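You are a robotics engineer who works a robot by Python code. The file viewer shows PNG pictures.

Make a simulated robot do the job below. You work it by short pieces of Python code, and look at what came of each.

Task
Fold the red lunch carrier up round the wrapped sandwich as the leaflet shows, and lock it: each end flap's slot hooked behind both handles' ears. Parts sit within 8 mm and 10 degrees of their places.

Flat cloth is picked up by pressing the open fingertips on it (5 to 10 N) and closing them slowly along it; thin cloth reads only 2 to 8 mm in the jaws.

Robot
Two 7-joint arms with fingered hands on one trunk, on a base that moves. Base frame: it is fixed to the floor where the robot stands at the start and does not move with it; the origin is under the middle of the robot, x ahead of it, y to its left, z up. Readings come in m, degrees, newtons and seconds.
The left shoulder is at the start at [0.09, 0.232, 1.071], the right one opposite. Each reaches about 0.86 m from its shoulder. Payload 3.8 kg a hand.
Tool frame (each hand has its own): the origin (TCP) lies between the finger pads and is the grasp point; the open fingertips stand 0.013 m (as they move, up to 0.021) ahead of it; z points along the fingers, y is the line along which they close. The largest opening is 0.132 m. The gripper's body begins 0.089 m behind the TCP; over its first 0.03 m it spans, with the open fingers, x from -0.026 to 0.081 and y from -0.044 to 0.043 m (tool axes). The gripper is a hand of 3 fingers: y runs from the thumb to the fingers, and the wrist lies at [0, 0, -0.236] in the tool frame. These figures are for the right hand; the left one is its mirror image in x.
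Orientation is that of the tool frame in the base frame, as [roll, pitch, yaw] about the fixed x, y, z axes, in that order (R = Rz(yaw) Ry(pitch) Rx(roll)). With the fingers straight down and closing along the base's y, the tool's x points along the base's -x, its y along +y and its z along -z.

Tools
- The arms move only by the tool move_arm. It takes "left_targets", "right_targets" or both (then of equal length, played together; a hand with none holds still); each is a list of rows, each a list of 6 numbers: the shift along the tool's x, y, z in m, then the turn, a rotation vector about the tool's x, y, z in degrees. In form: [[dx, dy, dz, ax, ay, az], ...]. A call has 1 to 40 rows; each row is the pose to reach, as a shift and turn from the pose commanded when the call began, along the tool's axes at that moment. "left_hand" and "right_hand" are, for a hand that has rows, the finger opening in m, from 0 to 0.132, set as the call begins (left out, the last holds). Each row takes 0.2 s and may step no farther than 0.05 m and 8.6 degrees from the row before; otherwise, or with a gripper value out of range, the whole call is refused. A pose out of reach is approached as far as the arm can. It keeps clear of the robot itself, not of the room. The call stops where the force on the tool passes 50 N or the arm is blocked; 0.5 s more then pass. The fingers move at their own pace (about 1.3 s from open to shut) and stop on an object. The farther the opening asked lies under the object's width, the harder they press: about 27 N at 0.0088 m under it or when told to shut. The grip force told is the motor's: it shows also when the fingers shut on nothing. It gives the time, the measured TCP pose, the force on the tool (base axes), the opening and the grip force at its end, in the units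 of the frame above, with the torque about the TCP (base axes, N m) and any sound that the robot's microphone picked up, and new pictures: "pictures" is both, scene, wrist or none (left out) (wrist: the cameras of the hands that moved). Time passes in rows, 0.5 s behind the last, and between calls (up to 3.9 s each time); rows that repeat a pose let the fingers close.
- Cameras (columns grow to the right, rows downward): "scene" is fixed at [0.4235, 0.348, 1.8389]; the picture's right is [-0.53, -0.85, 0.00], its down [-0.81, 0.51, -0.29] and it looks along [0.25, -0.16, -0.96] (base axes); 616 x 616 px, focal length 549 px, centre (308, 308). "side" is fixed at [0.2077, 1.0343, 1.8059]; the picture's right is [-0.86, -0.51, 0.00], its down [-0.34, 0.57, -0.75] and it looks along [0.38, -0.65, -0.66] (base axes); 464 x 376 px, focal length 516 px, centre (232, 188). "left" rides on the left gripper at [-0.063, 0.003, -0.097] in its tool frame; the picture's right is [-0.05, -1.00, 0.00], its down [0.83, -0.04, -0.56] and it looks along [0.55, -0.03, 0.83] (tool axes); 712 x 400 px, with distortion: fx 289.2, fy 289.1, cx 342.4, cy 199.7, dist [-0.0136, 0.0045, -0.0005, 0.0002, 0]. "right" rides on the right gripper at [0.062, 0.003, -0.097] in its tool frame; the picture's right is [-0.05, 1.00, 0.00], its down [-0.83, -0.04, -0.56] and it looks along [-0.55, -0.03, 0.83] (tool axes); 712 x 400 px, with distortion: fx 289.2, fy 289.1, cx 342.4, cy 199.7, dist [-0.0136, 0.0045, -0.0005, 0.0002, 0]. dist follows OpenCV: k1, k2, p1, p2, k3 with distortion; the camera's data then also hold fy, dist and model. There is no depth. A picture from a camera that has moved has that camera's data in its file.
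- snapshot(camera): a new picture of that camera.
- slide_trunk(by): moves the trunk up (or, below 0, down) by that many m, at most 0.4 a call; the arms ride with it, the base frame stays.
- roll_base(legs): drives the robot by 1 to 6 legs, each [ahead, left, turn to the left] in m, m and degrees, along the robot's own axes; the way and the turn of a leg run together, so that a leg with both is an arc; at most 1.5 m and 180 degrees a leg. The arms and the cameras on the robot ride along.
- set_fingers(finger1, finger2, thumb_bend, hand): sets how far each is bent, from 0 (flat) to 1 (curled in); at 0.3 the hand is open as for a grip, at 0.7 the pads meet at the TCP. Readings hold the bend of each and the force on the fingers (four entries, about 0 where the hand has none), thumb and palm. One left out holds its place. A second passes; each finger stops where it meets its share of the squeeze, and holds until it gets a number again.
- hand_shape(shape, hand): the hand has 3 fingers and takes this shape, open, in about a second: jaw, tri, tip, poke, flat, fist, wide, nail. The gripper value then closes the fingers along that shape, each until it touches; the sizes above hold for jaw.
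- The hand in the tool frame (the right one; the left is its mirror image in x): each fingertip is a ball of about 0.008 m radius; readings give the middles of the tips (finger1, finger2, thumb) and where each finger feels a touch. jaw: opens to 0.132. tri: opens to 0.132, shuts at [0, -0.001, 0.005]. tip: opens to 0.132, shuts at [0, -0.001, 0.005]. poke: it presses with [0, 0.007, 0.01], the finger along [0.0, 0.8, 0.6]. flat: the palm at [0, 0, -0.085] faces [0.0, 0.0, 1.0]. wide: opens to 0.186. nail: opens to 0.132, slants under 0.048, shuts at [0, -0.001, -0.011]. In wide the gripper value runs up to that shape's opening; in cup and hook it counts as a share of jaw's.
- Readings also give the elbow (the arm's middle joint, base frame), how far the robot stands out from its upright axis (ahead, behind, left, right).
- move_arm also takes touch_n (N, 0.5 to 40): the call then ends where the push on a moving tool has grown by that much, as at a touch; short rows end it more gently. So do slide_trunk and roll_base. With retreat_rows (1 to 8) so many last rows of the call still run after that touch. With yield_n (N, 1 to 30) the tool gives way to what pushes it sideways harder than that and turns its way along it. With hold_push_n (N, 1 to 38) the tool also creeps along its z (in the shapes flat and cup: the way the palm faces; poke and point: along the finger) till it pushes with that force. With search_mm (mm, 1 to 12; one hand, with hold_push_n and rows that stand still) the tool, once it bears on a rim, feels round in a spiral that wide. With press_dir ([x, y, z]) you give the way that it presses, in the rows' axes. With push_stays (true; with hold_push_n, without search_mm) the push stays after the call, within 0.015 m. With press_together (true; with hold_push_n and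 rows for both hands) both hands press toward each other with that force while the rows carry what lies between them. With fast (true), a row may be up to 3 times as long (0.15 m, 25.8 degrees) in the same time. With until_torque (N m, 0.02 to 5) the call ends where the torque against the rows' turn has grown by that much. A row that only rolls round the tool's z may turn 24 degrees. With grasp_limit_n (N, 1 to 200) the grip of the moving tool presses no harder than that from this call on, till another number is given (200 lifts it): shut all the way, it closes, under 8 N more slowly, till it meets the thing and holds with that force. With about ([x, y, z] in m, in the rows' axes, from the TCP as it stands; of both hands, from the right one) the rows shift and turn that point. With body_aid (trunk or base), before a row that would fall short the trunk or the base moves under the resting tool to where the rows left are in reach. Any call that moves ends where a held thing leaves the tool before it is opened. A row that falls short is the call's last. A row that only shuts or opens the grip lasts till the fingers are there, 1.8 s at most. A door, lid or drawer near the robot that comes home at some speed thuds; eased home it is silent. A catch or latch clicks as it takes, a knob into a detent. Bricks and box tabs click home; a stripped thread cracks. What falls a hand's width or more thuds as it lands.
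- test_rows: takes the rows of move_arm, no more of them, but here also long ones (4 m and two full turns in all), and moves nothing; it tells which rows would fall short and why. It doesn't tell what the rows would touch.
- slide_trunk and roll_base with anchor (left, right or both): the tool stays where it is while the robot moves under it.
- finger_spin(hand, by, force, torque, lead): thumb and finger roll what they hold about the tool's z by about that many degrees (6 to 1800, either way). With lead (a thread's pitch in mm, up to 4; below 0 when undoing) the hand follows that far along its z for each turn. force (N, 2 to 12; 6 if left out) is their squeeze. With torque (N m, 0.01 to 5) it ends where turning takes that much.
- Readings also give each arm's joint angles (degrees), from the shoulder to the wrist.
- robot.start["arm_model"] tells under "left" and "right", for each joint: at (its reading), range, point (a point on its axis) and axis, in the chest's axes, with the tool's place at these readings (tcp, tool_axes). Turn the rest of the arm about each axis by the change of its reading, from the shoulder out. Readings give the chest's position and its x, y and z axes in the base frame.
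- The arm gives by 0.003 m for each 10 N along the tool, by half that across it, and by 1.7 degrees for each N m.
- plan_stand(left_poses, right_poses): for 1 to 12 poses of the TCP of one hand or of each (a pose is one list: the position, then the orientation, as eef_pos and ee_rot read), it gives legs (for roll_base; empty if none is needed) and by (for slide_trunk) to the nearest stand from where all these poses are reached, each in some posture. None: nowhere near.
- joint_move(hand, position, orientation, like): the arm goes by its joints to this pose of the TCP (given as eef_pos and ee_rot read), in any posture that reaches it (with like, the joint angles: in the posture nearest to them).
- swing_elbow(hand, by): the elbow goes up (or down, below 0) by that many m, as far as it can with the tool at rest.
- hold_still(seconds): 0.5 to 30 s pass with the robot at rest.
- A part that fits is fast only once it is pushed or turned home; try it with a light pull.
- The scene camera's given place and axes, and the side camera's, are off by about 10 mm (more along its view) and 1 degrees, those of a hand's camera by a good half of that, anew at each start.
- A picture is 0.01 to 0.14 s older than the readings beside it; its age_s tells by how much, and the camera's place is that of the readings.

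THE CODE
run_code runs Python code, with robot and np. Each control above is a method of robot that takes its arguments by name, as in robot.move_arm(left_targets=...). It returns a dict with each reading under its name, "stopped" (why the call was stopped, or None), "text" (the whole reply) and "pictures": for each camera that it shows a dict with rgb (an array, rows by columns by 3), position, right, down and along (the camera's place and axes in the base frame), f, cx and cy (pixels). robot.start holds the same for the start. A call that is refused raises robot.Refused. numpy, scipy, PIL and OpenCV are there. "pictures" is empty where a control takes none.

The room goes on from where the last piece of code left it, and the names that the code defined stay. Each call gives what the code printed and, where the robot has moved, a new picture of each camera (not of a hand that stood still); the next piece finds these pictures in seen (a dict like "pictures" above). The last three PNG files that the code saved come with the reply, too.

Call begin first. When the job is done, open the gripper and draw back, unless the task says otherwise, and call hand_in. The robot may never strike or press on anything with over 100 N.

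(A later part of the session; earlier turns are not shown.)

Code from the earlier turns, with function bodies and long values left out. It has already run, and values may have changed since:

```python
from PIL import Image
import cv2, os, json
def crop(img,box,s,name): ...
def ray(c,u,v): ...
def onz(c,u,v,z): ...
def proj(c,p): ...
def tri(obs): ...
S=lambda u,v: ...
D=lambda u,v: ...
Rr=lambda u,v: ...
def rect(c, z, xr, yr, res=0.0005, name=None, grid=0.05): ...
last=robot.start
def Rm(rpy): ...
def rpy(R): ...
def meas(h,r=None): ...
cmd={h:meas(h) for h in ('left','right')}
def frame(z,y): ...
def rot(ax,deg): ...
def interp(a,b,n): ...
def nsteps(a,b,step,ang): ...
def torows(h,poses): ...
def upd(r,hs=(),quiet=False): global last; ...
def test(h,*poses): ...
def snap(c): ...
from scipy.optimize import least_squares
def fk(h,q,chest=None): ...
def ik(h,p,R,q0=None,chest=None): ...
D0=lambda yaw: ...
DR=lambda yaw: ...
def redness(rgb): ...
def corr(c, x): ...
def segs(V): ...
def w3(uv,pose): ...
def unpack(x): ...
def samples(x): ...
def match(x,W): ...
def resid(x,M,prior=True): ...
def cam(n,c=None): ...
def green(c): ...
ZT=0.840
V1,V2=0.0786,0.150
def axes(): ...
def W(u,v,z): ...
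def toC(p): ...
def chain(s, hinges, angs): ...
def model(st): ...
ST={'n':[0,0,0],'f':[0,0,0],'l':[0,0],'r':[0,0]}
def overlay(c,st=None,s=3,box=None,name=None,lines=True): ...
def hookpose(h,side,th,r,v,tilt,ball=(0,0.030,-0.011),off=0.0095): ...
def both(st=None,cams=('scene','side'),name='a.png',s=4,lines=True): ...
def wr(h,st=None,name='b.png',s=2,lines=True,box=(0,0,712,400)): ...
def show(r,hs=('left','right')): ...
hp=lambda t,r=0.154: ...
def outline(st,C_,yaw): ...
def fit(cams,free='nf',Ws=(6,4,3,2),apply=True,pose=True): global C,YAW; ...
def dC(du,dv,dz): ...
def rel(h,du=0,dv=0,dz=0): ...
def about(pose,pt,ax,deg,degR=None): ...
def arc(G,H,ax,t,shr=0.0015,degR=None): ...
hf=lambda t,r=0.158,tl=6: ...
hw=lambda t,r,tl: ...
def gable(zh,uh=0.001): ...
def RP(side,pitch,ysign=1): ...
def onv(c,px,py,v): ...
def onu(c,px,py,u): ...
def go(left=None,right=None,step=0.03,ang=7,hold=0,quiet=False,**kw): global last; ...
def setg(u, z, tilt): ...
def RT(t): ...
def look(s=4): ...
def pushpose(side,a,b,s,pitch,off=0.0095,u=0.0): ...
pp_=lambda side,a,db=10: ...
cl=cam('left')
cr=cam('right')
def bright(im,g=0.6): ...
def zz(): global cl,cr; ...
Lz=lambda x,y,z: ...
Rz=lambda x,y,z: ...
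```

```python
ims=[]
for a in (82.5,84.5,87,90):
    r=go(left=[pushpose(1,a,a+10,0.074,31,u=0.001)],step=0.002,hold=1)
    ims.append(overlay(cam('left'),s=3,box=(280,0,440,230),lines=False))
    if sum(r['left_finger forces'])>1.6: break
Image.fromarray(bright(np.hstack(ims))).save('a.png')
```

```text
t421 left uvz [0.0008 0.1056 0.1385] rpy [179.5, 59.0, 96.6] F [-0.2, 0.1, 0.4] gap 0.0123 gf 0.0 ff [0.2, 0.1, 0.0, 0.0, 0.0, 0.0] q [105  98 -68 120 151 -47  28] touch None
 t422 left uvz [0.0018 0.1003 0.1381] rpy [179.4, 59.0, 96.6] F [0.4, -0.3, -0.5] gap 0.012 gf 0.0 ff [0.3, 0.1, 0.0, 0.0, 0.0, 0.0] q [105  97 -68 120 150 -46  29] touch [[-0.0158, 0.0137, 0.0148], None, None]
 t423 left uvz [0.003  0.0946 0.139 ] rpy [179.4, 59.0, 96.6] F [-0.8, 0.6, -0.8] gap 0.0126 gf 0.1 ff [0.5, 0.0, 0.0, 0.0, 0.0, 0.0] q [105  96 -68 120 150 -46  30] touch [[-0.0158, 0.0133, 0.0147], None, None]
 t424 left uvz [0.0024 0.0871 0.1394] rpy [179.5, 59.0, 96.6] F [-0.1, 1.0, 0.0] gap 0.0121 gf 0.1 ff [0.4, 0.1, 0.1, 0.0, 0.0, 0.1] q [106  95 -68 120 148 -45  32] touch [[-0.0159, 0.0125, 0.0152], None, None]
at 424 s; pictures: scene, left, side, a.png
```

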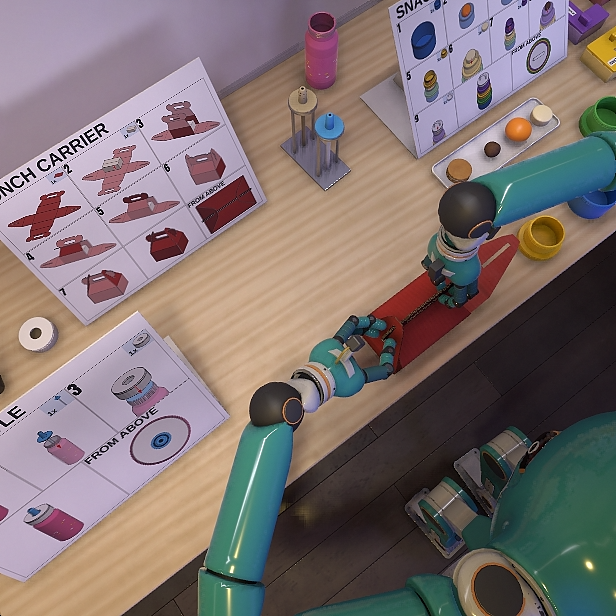

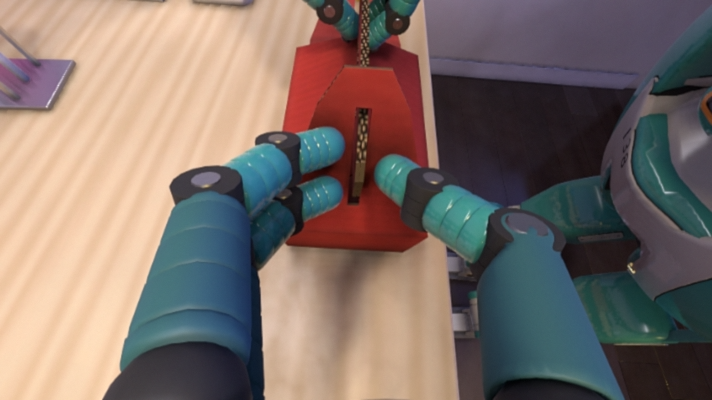

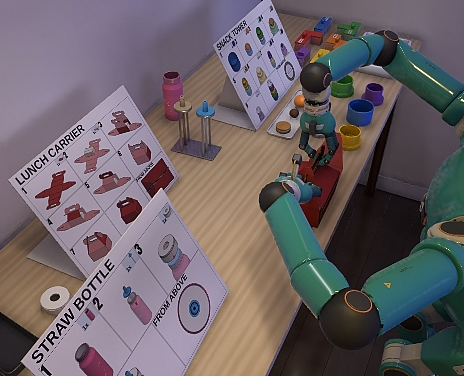

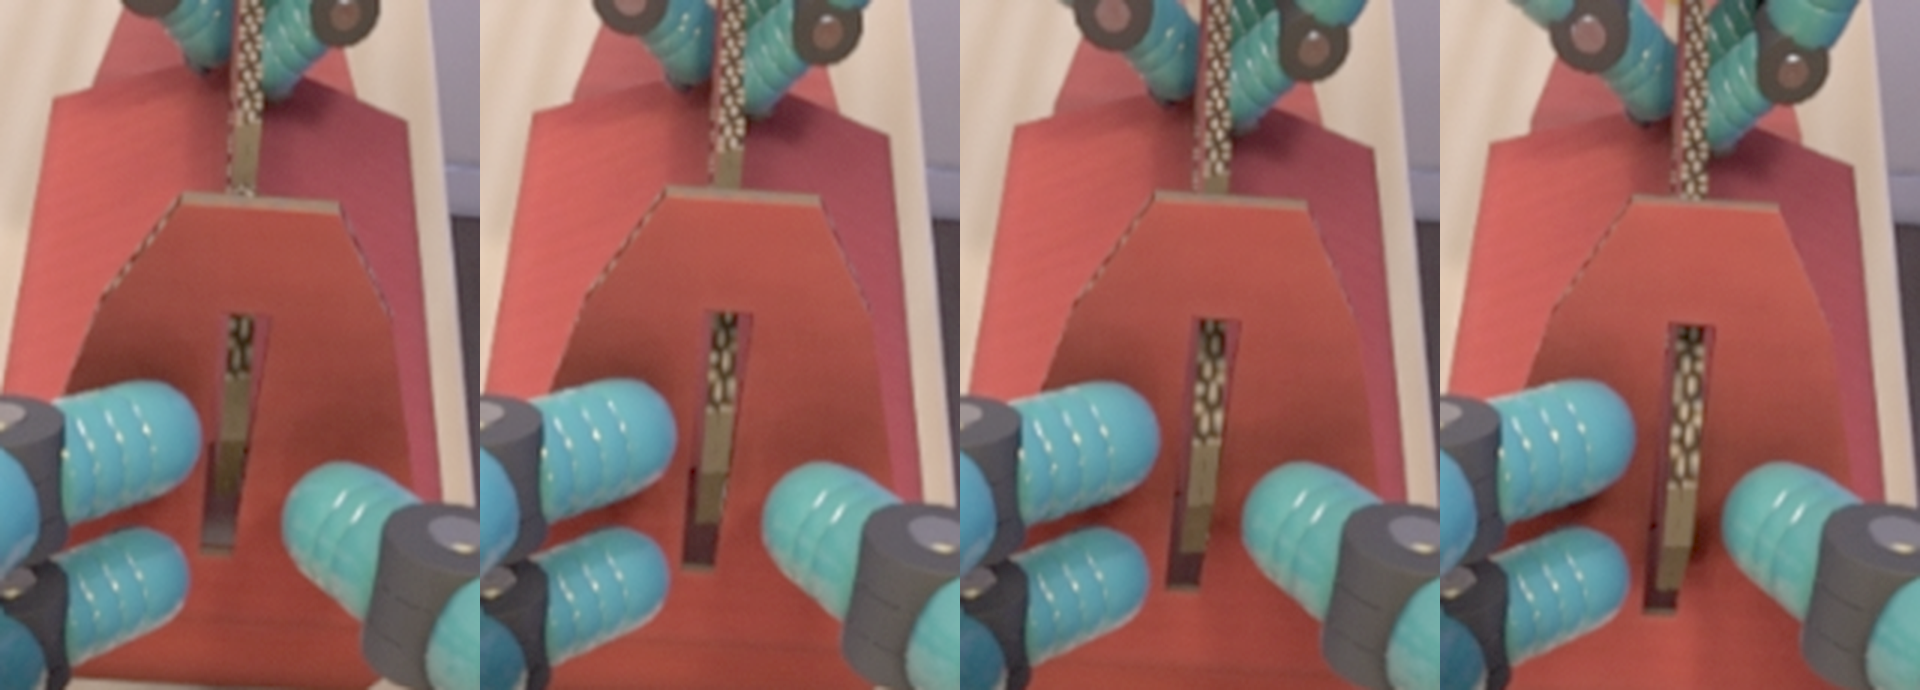

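```python
ims=[]
for b in (104,108,112,116):
    r=go(left=[pushpose(1,90,b,0.074,31,u=0.001,off=0.0105)],step=0.002,hold=1)
    ims.append(overlay(cam('left'),s=2.9,box=(280,0,440,230),lines=False))
    if sum(r['left_finger forces'])>3: break
Image.fromarray(bright(np.hstack(ims))).save('a.png')
ST['l']=[90,116];both(s=6);os.rename('a.png','b.png');Image.fromarray(bright(np.hstack(ims))).save('a.png')
```

```text
t425 left uvz [0.0019 0.0818 0.1372] rpy [179.4, 59.0, 96.6] F [1.0, 0.7, 1.0] gap 0.0121 gf 0.1 ff [0.6, 0.0, 0.0, 0.0, 0.0, 0.1] q [110  95 -73 121 149 -44  31] touch [[-0.0162, 0.0124, 0.0144], None, None]
 t426 left uvz [0.0009 0.0771 0.1372] rpy [179.5, 59.0, 96.7] F [-0.1, -0.4, -0.7] gap 0.0121 gf 0.1 ff [0.7, 0.0, 0.0, 0.0, 0.1, 0.0] q [111  94 -73 121 148 -43  32] touch [[-0.0163, 0.0136, 0.015], None, None]
 t426 left uvz [0.0017 0.0713 0.1379] rpy [179.4, 59.0, 96.6] F [0.4, 1.6, 0.5] gap 0.0121 gf 0.1 ff [0.2, 0.0, 0.1, 0.0, 0.4, 0.0] q [111  93 -73 121 148 -42  33] touch [None, None, [-0.006, -0.0186, 0.0144]]
 t428 left uvz [0.0024 0.0668 0.1348] rpy [179.5, 59.0, 96.6] F [-1.4, -0.2, 0.1] gap 0.0145 gf 0.1 ff [0.5, 0.0, 0.1, 0.0, 0.0, 0.0] q [111  93 -73 122 147 -42  34] touch [[-0.014, 0.0137, 0.0154], None, None]
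at 428 s; pictures: scene, left, side, b.png, a.png
```

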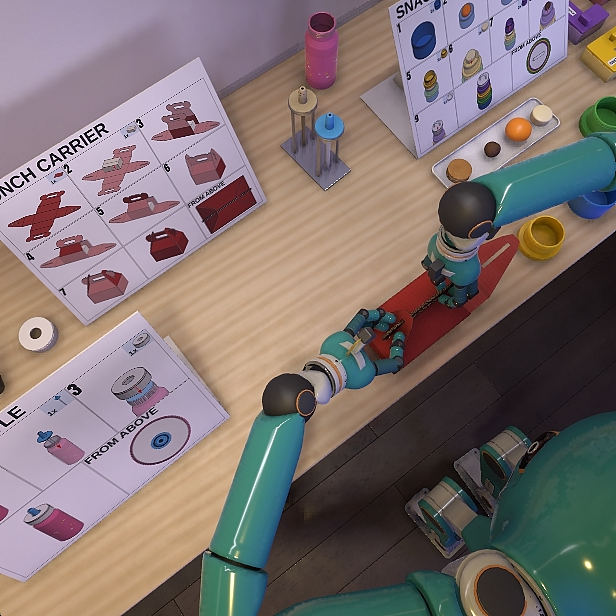

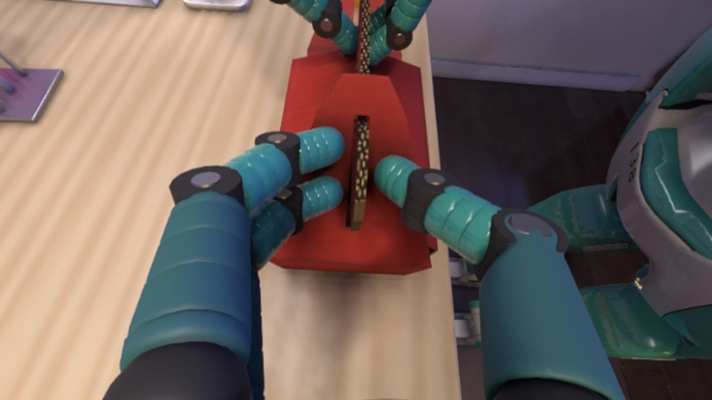

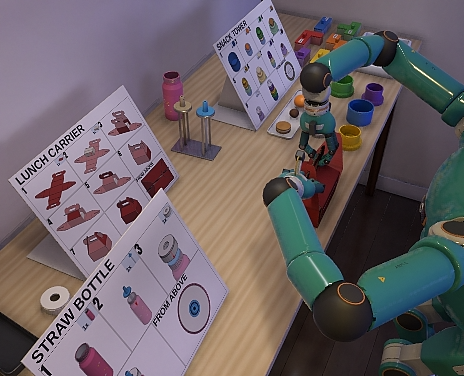

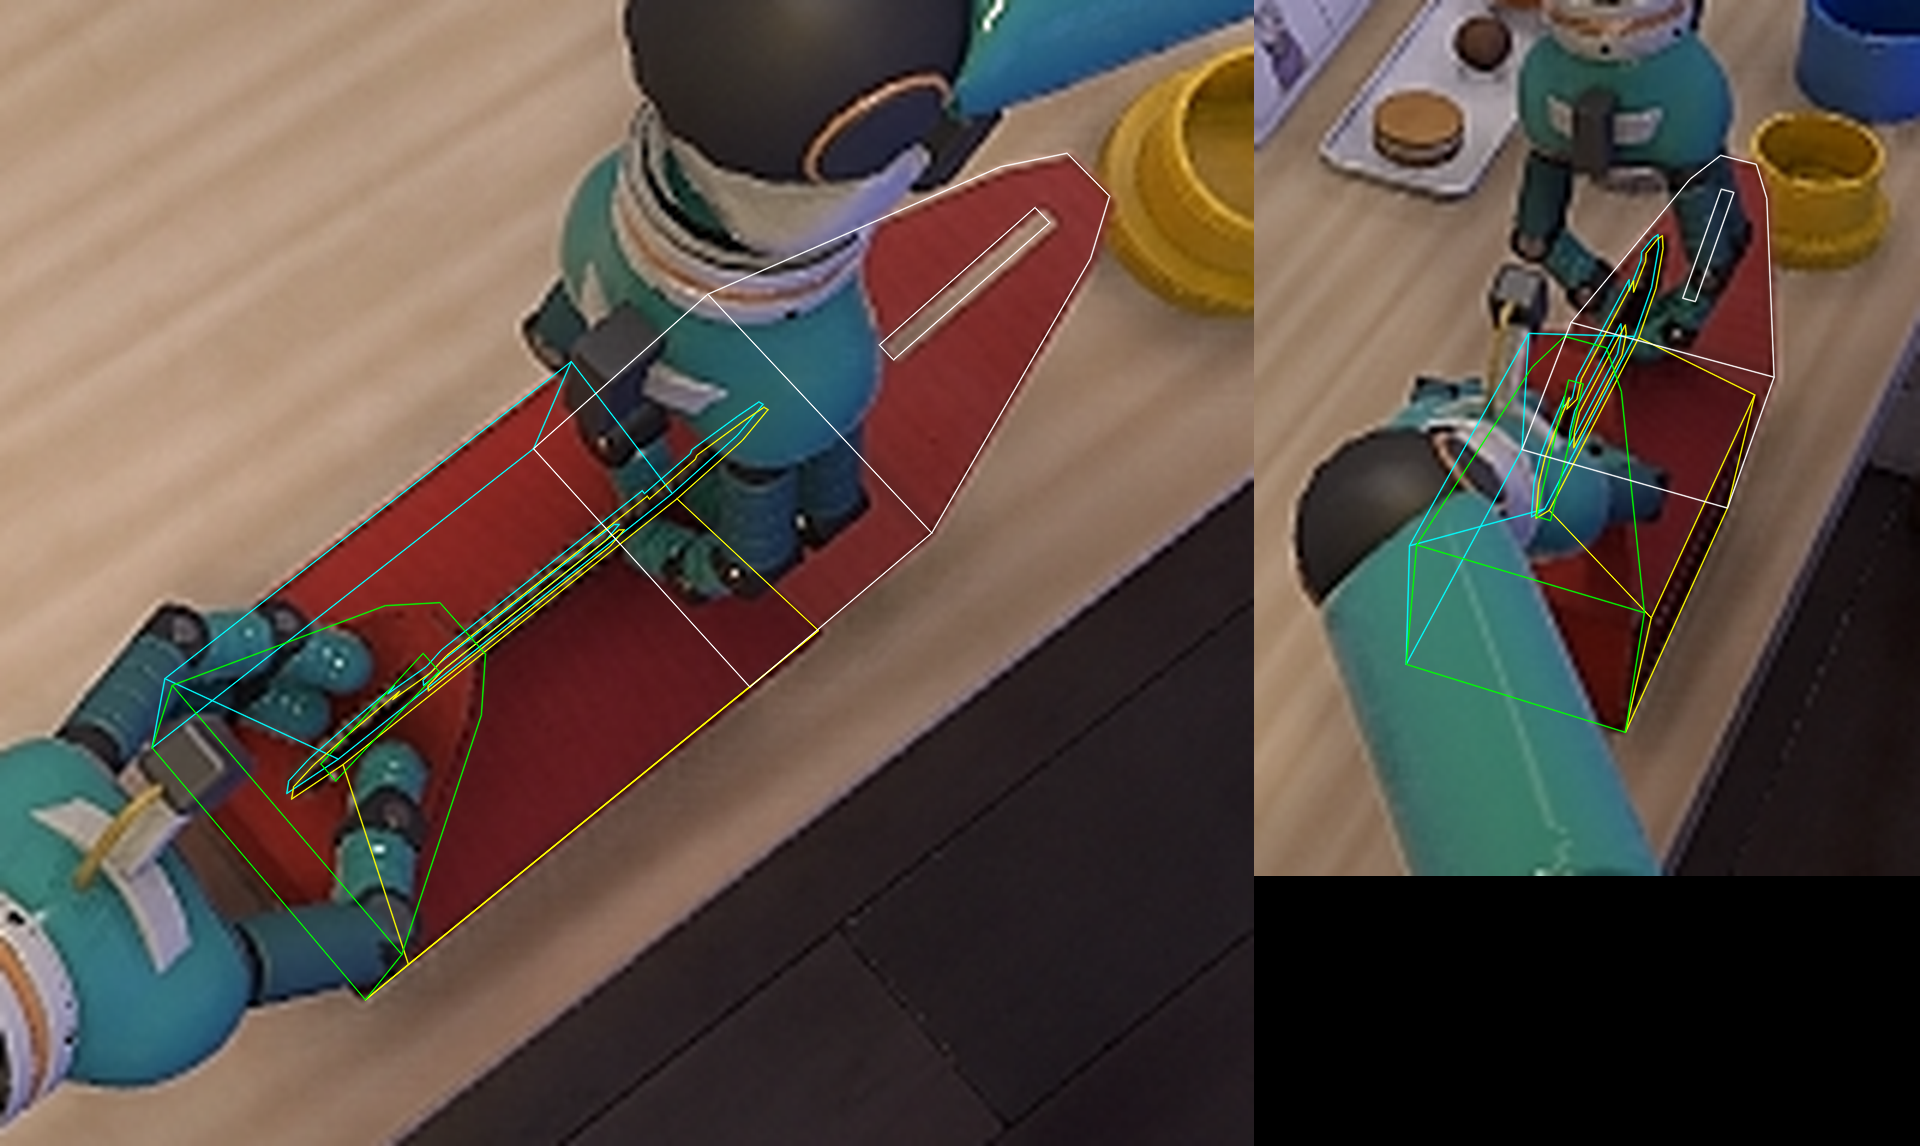

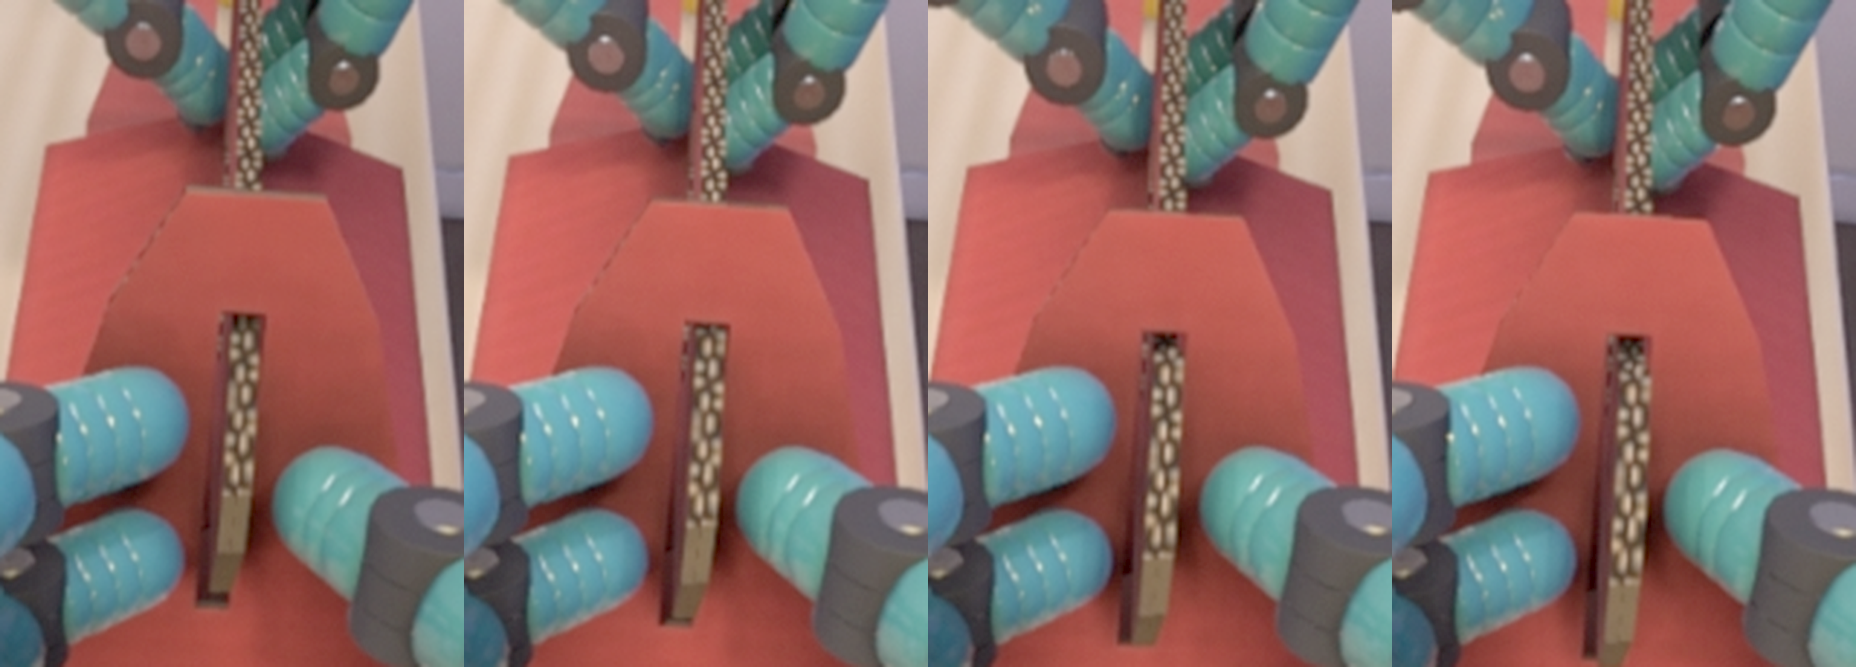

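```python
cl=cam('left');cr=cam('right');cs_=cam('scene');cd=cam('side')
Image.fromarray(bright(np.hstack([overlay(cl,s=4,box=(250,30,460,290),lines=False),overlay(cl,s=4,box=(250,30,460,290))]))).save('a.png')
Image.fromarray(bright(np.hstack([overlay(cs_,s=12,box=(355,295,420,380),lines=False),overlay(cr,s=5.1,box=(250,200,440,400))]))).save('b.png')
```

```text
Traceback (most recent call last):
  File "code69", line 4, in <module>
    Image.fromarray(bright(np.hstack([overlay(cs_,s=12,box=(355,295,420,380),lines=False),overlay(cr,s=5.1,box=(250,200,440,400))]))).save('b.png')
                           ~~~~~~~~~^^^^^^^^^^^^^^^^^^^^^^^^^^^^^^^^^^^^^^^^^^^^^^^^^^^^^^^^^^^^^^^^^^^^^^^^^^^^^^^^^^^^^^^^^^^^^^^
ValueError: all the input array dimensions except for the concatenation axis must match exactly, but along dimension 0, the array at index 0 has size 1020 and the array at index 1 has size 1019
at 428 s; pictures: a.png
```

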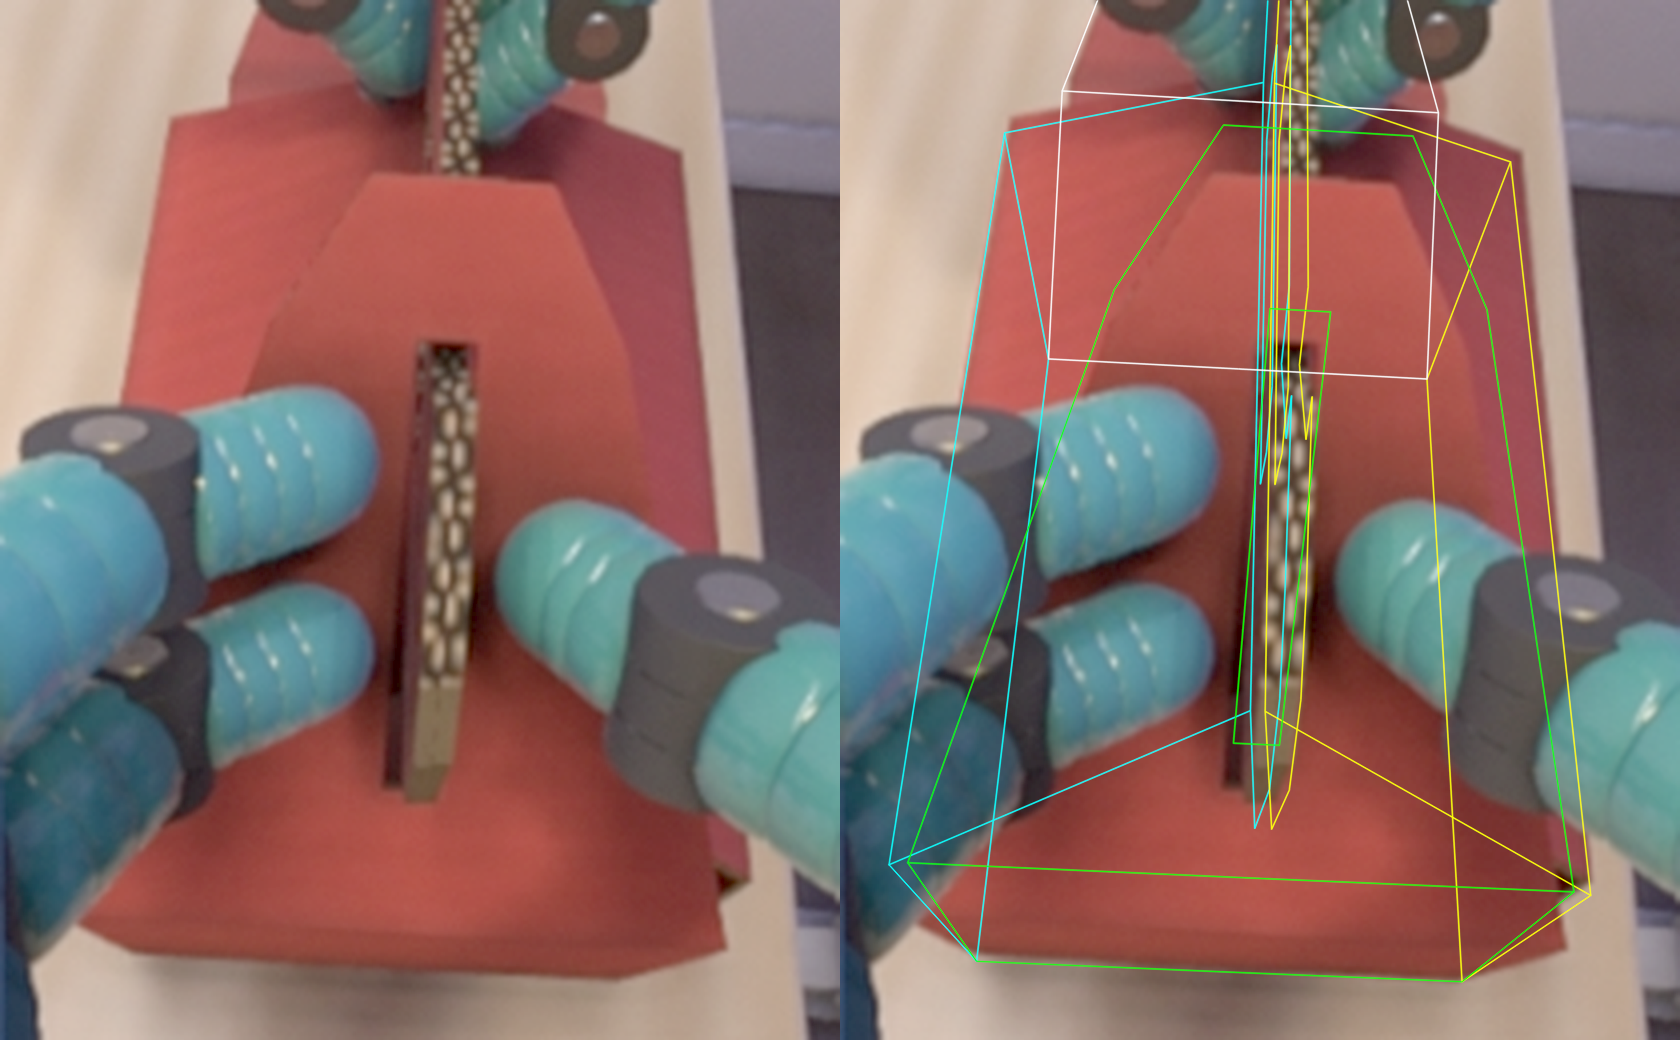

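```python
def px(x,y): return (250+x/4,30+y/4)
def endangles(c,side,hc,tips,base=None):
    def res(x):
        st={**ST,'l':list(x[:2]),'r':list(x[:2])}; r=[]
        for pts,vv,hw in ((hc,V2,0.0499),(tips,0.254,0.0089),(base or [],V1,0.0499)):
            for su,q in pts:
                o,z=chain([vv],[V1,V2],x[:2]); r+=list(proj(c,W(su*hw+x[2]/1000,side*o[0]+x[3]/1000,z[0]))[0]-q)
        return np.r_[r,x[2:]*0.3]
    s=least_squares(res,[90,115,0,0]);return s.x,np.abs(s.fun).max()
print(endangles(cl,1,[(-1,px(726,948)),(1,px(78,922))],[(1,px(373,173)),(-1,px(556,184))],[(1,px(135,952)),(-1,px(620,978))]))
print('eave',toC(onz(cl,*px(750,880),ZT+0.071)),'slot top',toC(onz(cl,*px(447,342),ZT+0.147)),'hook',toC(onz(cl,*px(455,398),ZT+0.152)))
a=overlay(cs_,s=12,box=(355,295,420,380),lines=False);b=overlay(cr,s=5.1,box=(250,200,440,400))
Image.fromarray(bright(np.hstack([a[:1019],b[:1019]]))).save('b.png')
```

```text
(array([ 81.9826, 121.3123,   0.2856,  -1.3737]), np.float64(4.88999625342808))
eave [-0.0532  0.0763  0.071 ] slot top [0.001  0.0419 0.147 ] hook [0.0006 0.0532 0.152 ]
at 428 s; pictures: b.png
```

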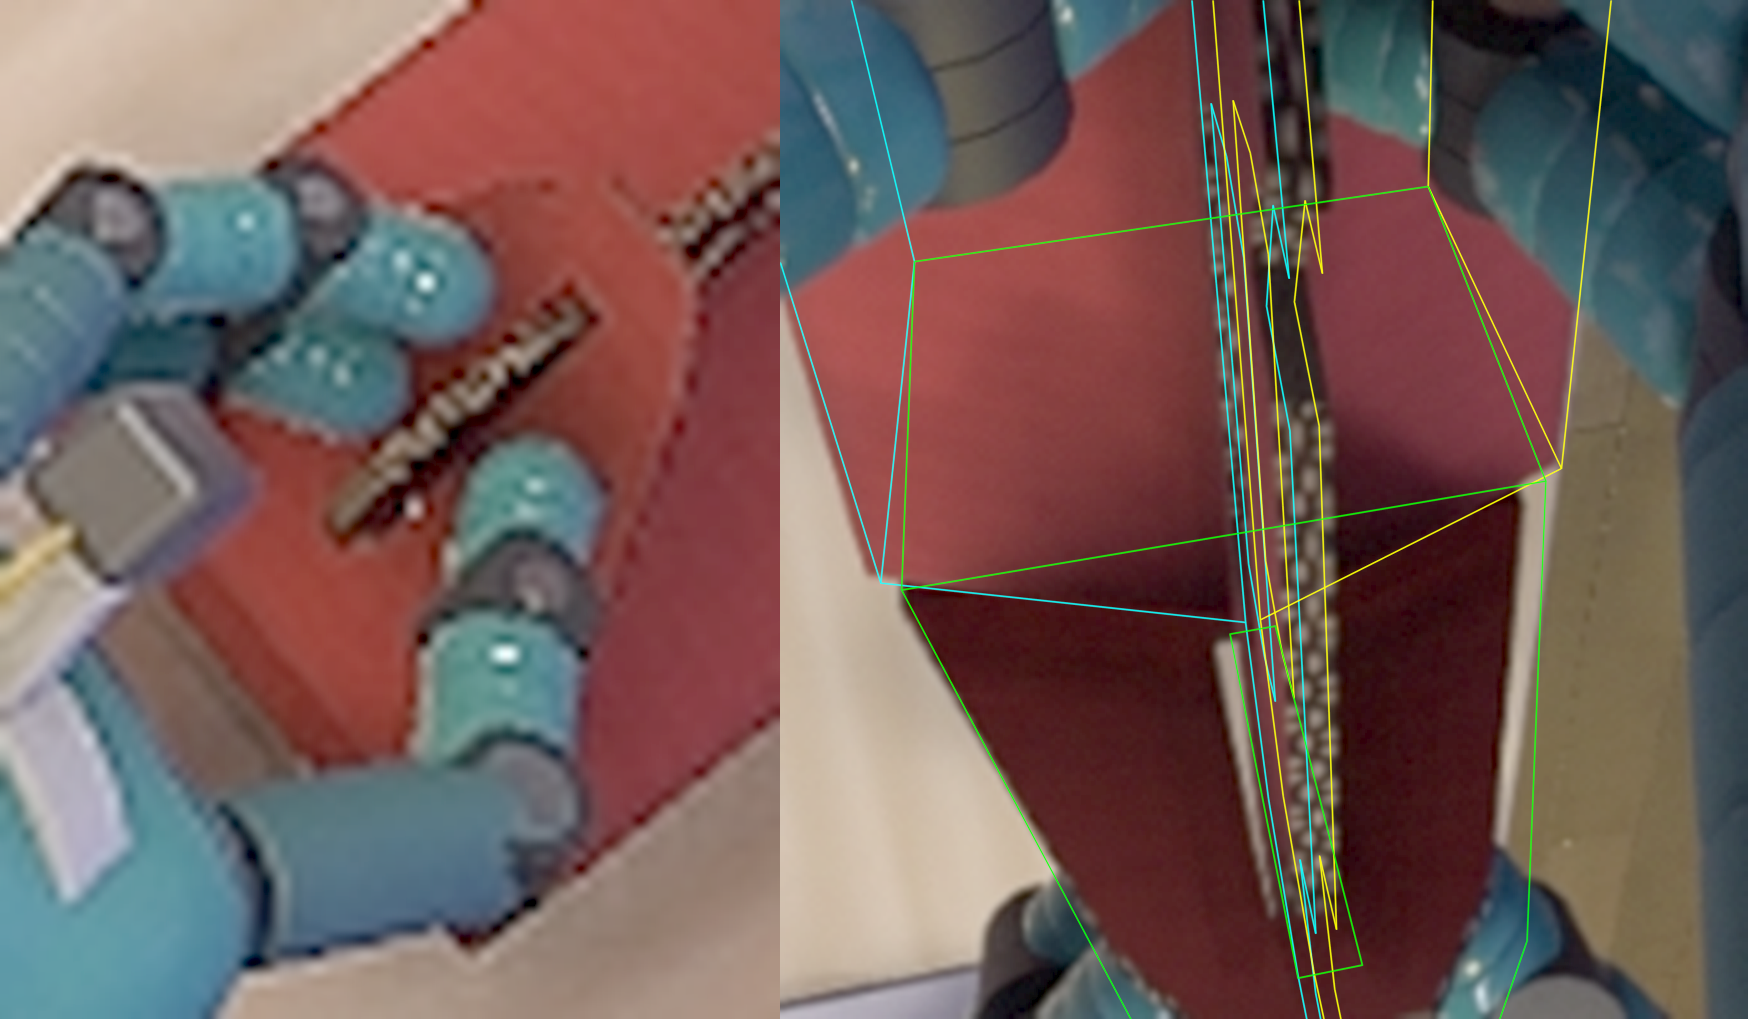

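```python
ims=[]
go(right=rel('right',0,0,0.0035),step=0.001,hold=3);show(last,['left'])
ims.append(overlay(cam('left'),s=2.9,box=(250,30,460,290),lines=False))
go(right=rel('right',0,0,0.003),step=0.001,hold=3);show(last,['left'])
ims.append(overlay(cam('left'),s=2.9,box=(250,30,460,290),lines=False))
p,R=cmd['left'];go(left=(p-R[:,2]*0.02,R),step=0.003,hold=2);show(last,['right'])
cl=cam('left');ims.append(overlay(cl,s=2.9,box=(250,30,460,290),lines=False))
Image.fromarray(bright(np.hstack(ims))).save('a.png')
```

```text
t429 right uvz [ 0.0009 -0.0551  0.1153] rpy [171.0, 0.1, -83.0] F [0.8, 0.8, 2.7] gap 0.0056 gf 22.0 ff [9.3, 9.3, 0.1, 0.0, 18.8, 0.0] q [ 134   50  -77   95  118  -97 -105] touch [[0.0114, 0.0028, 0.0027], [-0.0113, 0.0021, 0.0041], [-0.0003, -0.001, 0.004]]
 t429 left uvz [0.0025 0.067  0.1349] rpy [179.5, 59.0, 96.6] F [0.0, 0.1, -0.3] gap 0.0145 gf 0.1 ff [0.5, 0.0, 0.0, 0.1, 0.0, 0.1] q [111  93 -73 122 147 -42  34] touch [[-0.0165, 0.0137, 0.0151], None, None]
 t431 right uvz [-0.0001 -0.054   0.1188] rpy [171.0, 0.1, -83.0] F [-0.8, 0.2, -1.3] gap 0.005 gf 15.6 ff [5.9, 6.2, 0.0, 0.1, 12.3, 0.0] q [ 134   50  -77   95  118  -97 -105] touch [[0.0128, 0.0039, 0.003], [-0.0108, 0.0022, 0.0035], [0.0006, -0.001, 0.003]]
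 t431 left uvz [0.0028 0.067  0.1348] rpy [179.5, 59.0, 96.7] F [-0.4, -0.5, 0.0] gap 0.0138 gf 0.1 ff [0.2, 0.0, 0.0, 0.0, 0.1, 0.0] q [111  93 -73 122 147 -42  34] touch None
 t433 left uvz [0.0022 0.0851 0.1459] rpy [179.5, 59.0, 96.7] F [0.1, -0.3, -0.7] gap 0.0119 gf 0.1 ff [0.1, 0.0, 0.0, 0.0, 0.0, 0.0] q [110  95 -72 120 149 -45  32] touch None
 t433 right uvz [-0.0001 -0.0541  0.1188] rpy [171.0, 0.1, -83.0] F [0.1, 0.0, -0.6] gap 0.0044 gf 15.6 ff [5.4, 6.5, 0.1, 0.1, 11.9, 0.0] q [ 134   50  -77   95  118  -97 -105] touch [[0.0129, 0.0033, 0.0033], [-0.0108, 0.0017, 0.0043], [0.0, -0.0016, 0.0029]]
at 433 s; pictures: scene, right, left, side, a.png
```

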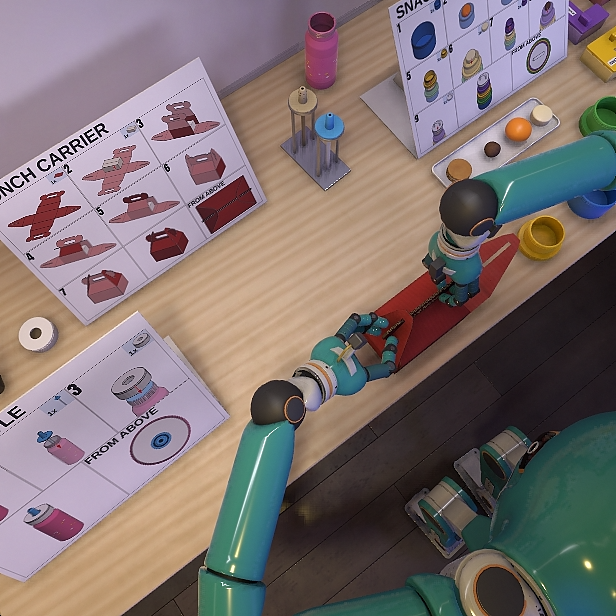

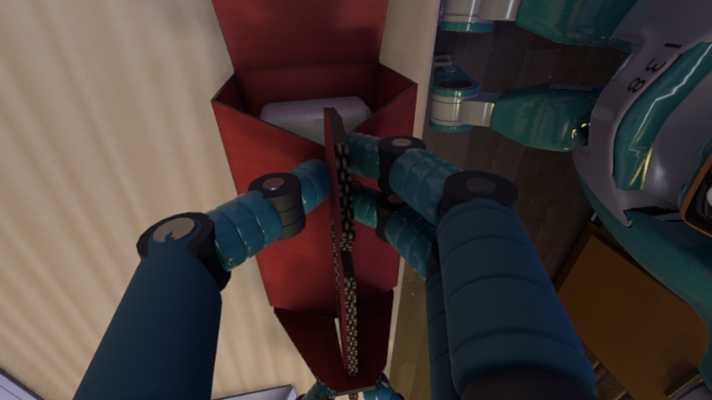

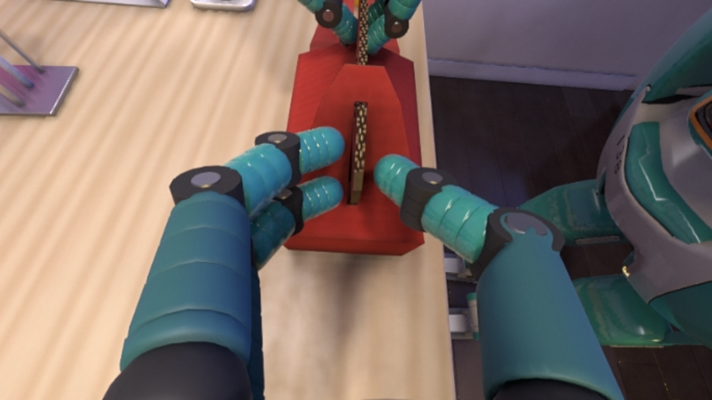

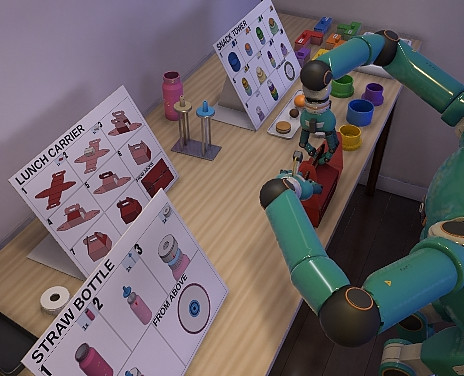

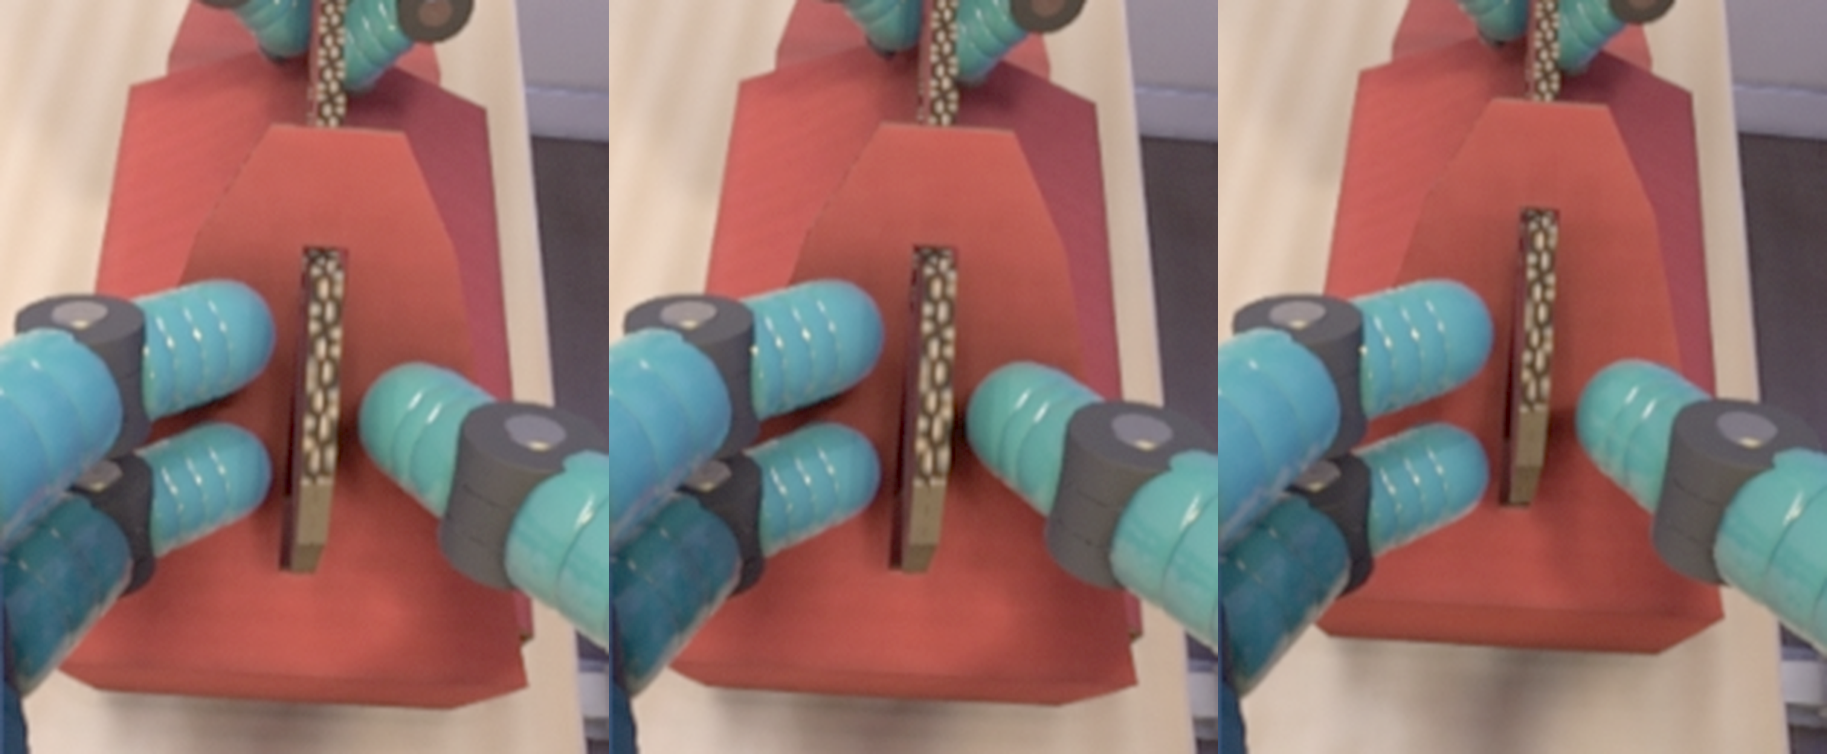

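```python
q_=lambda x,y:(250+(x-1218)/2.9,30+y/2.9)
print(endangles(cl,1,[(-1,q_(1724,617))],[(1,q_(1492,98)),(-1,q_(1609,104))],[(1,q_(1332,635)),(-1,q_(1658,654))]))
def wallpose(side,a,s=0.06,pitch=31): return pushpose(side,a,a,s-(V2-V1),pitch,off=0.0105,u=0.001)
go(left=[(W(0.001,0.125,0.135),RP(1,31,1)),wallpose(1,70,0.066)],step=0.008)
ims=[]
for a in (80,84,87,90):
    r=go(left=wallpose(1,a,0.066),step=0.002,hold=2);print('   right F',r['right_ft_force'])
    ims.append(overlay(cam('left'),s=1.8,box=(230,0,480,290),lines=False))
    if sum(r['left_finger forces'])>4: break
Image.fromarray(bright(np.hstack(ims))).save('a.png')
```

```text
(array([ 81.9759, 120.5026,   0.8015,  -2.2962]), np.float64(1.1597974786776604))
 t437 left uvz [0.0008 0.1225 0.053 ] rpy [179.5, 59.0, 96.7] F [0.6, -0.6, -0.7] gap 0.0119 gf 0.1 ff [0.0, 0.0, 0.0, 0.1, 0.0, 0.0] q [ 95  97 -73 120 153 -41  13] touch None
 t439 left uvz [0.0013 0.1111 0.055 ] rpy [179.5, 59.0, 96.7] F [-0.8, 0.1, -0.7] gap 0.0119 gf 0.0 ff [0.0, 0.1, 0.1, 0.1, 0.0, 0.0] q [ 98  96 -76 120 152 -40  15] touch None
   right F [0.5, -0.5, -1.0]
 t440 left uvz [0.0012 0.1075 0.058 ] rpy [179.5, 59.0, 96.7] F [-0.3, 1.2, -0.2] gap 0.0119 gf 0.1 ff [1.1, 0.0, 0.0, 0.0, 0.0, 0.0] q [ 98  95 -76 120 152 -40  16] touch [[-0.016, 0.0132, 0.0148], None, None]
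   right F [-0.1, -0.5, -0.7]
 t441 left uvz [0.0015 0.1053 0.0597] rpy [179.6, 58.9, 96.9] F [-0.3, 2.0, -0.8] gap 0.0119 gf 0.1 ff [2.3, 0.0, 0.0, 0.0, 0.0, 0.0] q [ 99  95 -76 121 151 -39  17] touch [[-0.0165, 0.0128, 0.0131], None, None]
   right F [0.2, -2.3, 1.1]
 t442 left uvz [0.0023 0.1013 0.0597] rpy [179.6, 58.8, 96.9] F [-0.7, 4.5, -1.7] gap 0.012 gf 0.0 ff [4.2, 0.0, 0.0, 0.0, 0.0, 0.0] q [ 99  94 -76 121 150 -39  18] touch [[-0.0153, 0.0129, 0.0141], None, None]
   right F [0.7, -3.7, 1.4]
at 442 s; pictures: scene, left, side, a.png
```

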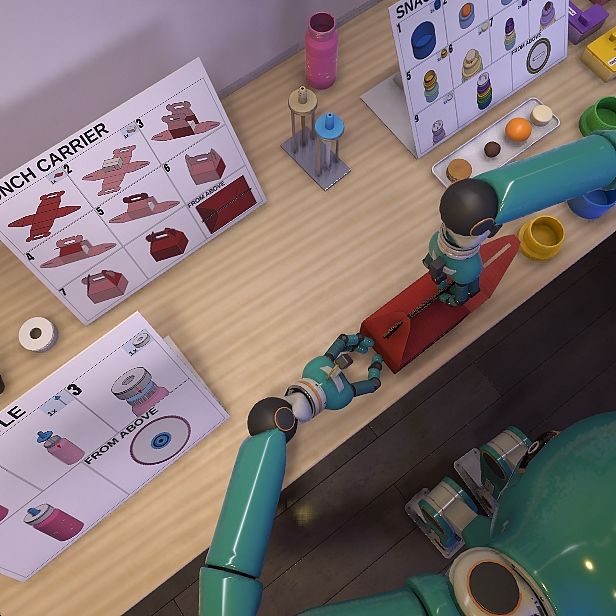

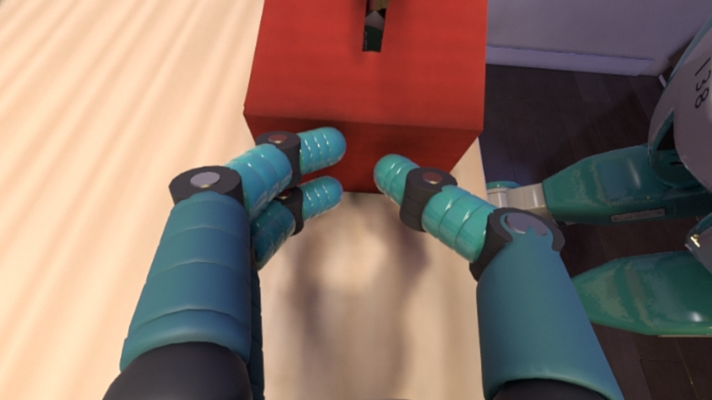

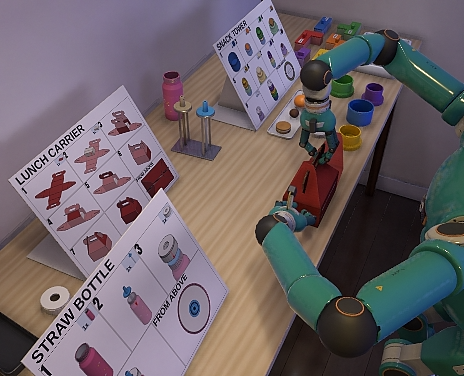

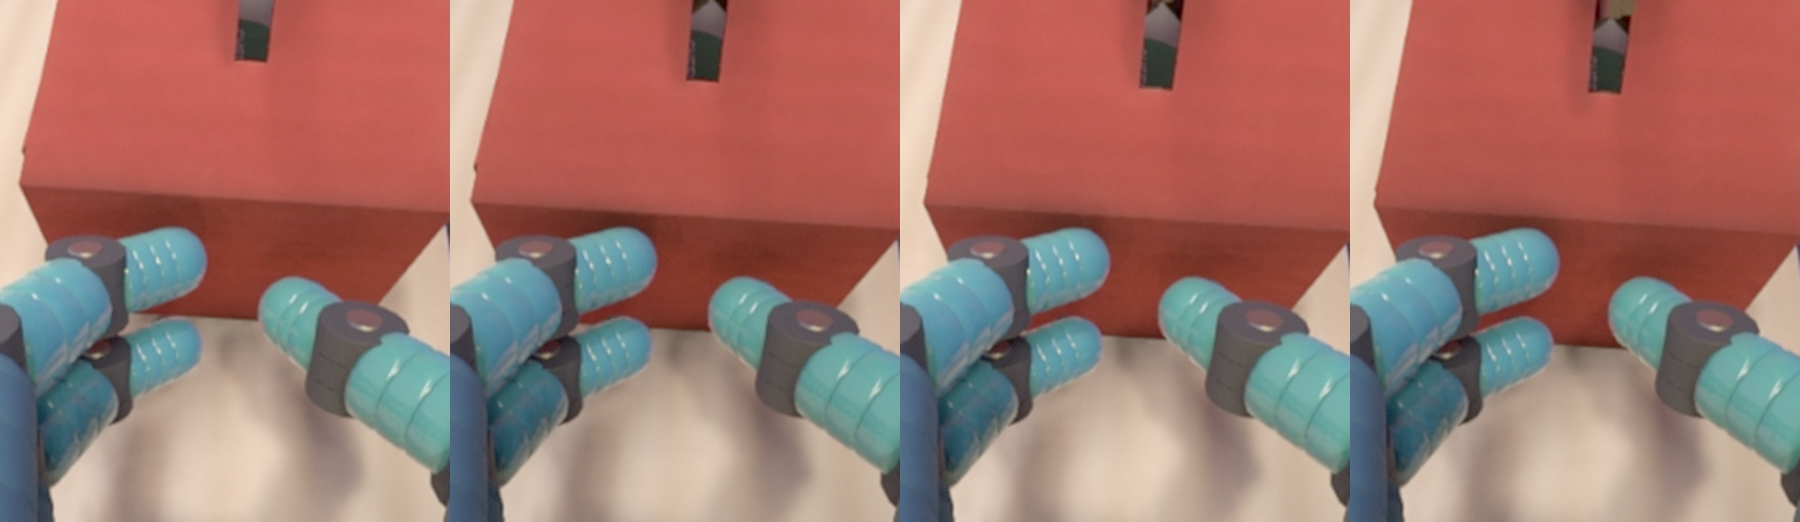

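```python
go(left=wallpose(1,75,0.066),step=0.003,hold=2);print('   right F',last['right_ft_force'])
go(left=[(W(0.001,0.135,0.12),RP(1,31,1)),(W(0.001,0.10,0.15),RP(1,31,1))],step=0.01,hold=2);print('   right F',last['right_ft_force'])
cl=cam('left');ST['l']=[86,118];setg(0,0.1035,0)
Image.fromarray(bright(np.hstack([overlay(cl,s=4,box=(250,20,460,280),lines=False),overlay(cl,s=4,box=(250,20,460,280))]))).save('a.png')
```

```text
t444 left uvz [0.0011 0.1176 0.0538] rpy [179.4, 59.0, 96.8] F [0.8, -1.0, 0.0] gap 0.0115 gf 0.1 ff [0.0, 0.1, 0.0, 0.1, 0.0, 0.1] q [ 97  96 -75 120 153 -41  14] touch None
   right F [-0.7, -0.7, 2.4]
 t447 left uvz [0.0008 0.101  0.1514] rpy [179.3, 59.0, 96.7] F [0.2, -0.2, -0.7] gap 0.0115 gf 0.1 ff [0.0, 0.0, 0.0, 0.0, 0.0, 0.0] q [106  97 -67 120 151 -48  30] touch None
   right F [-0.4, -0.5, 1.3]
at 447 s; pictures: scene, left, side, a.png
```

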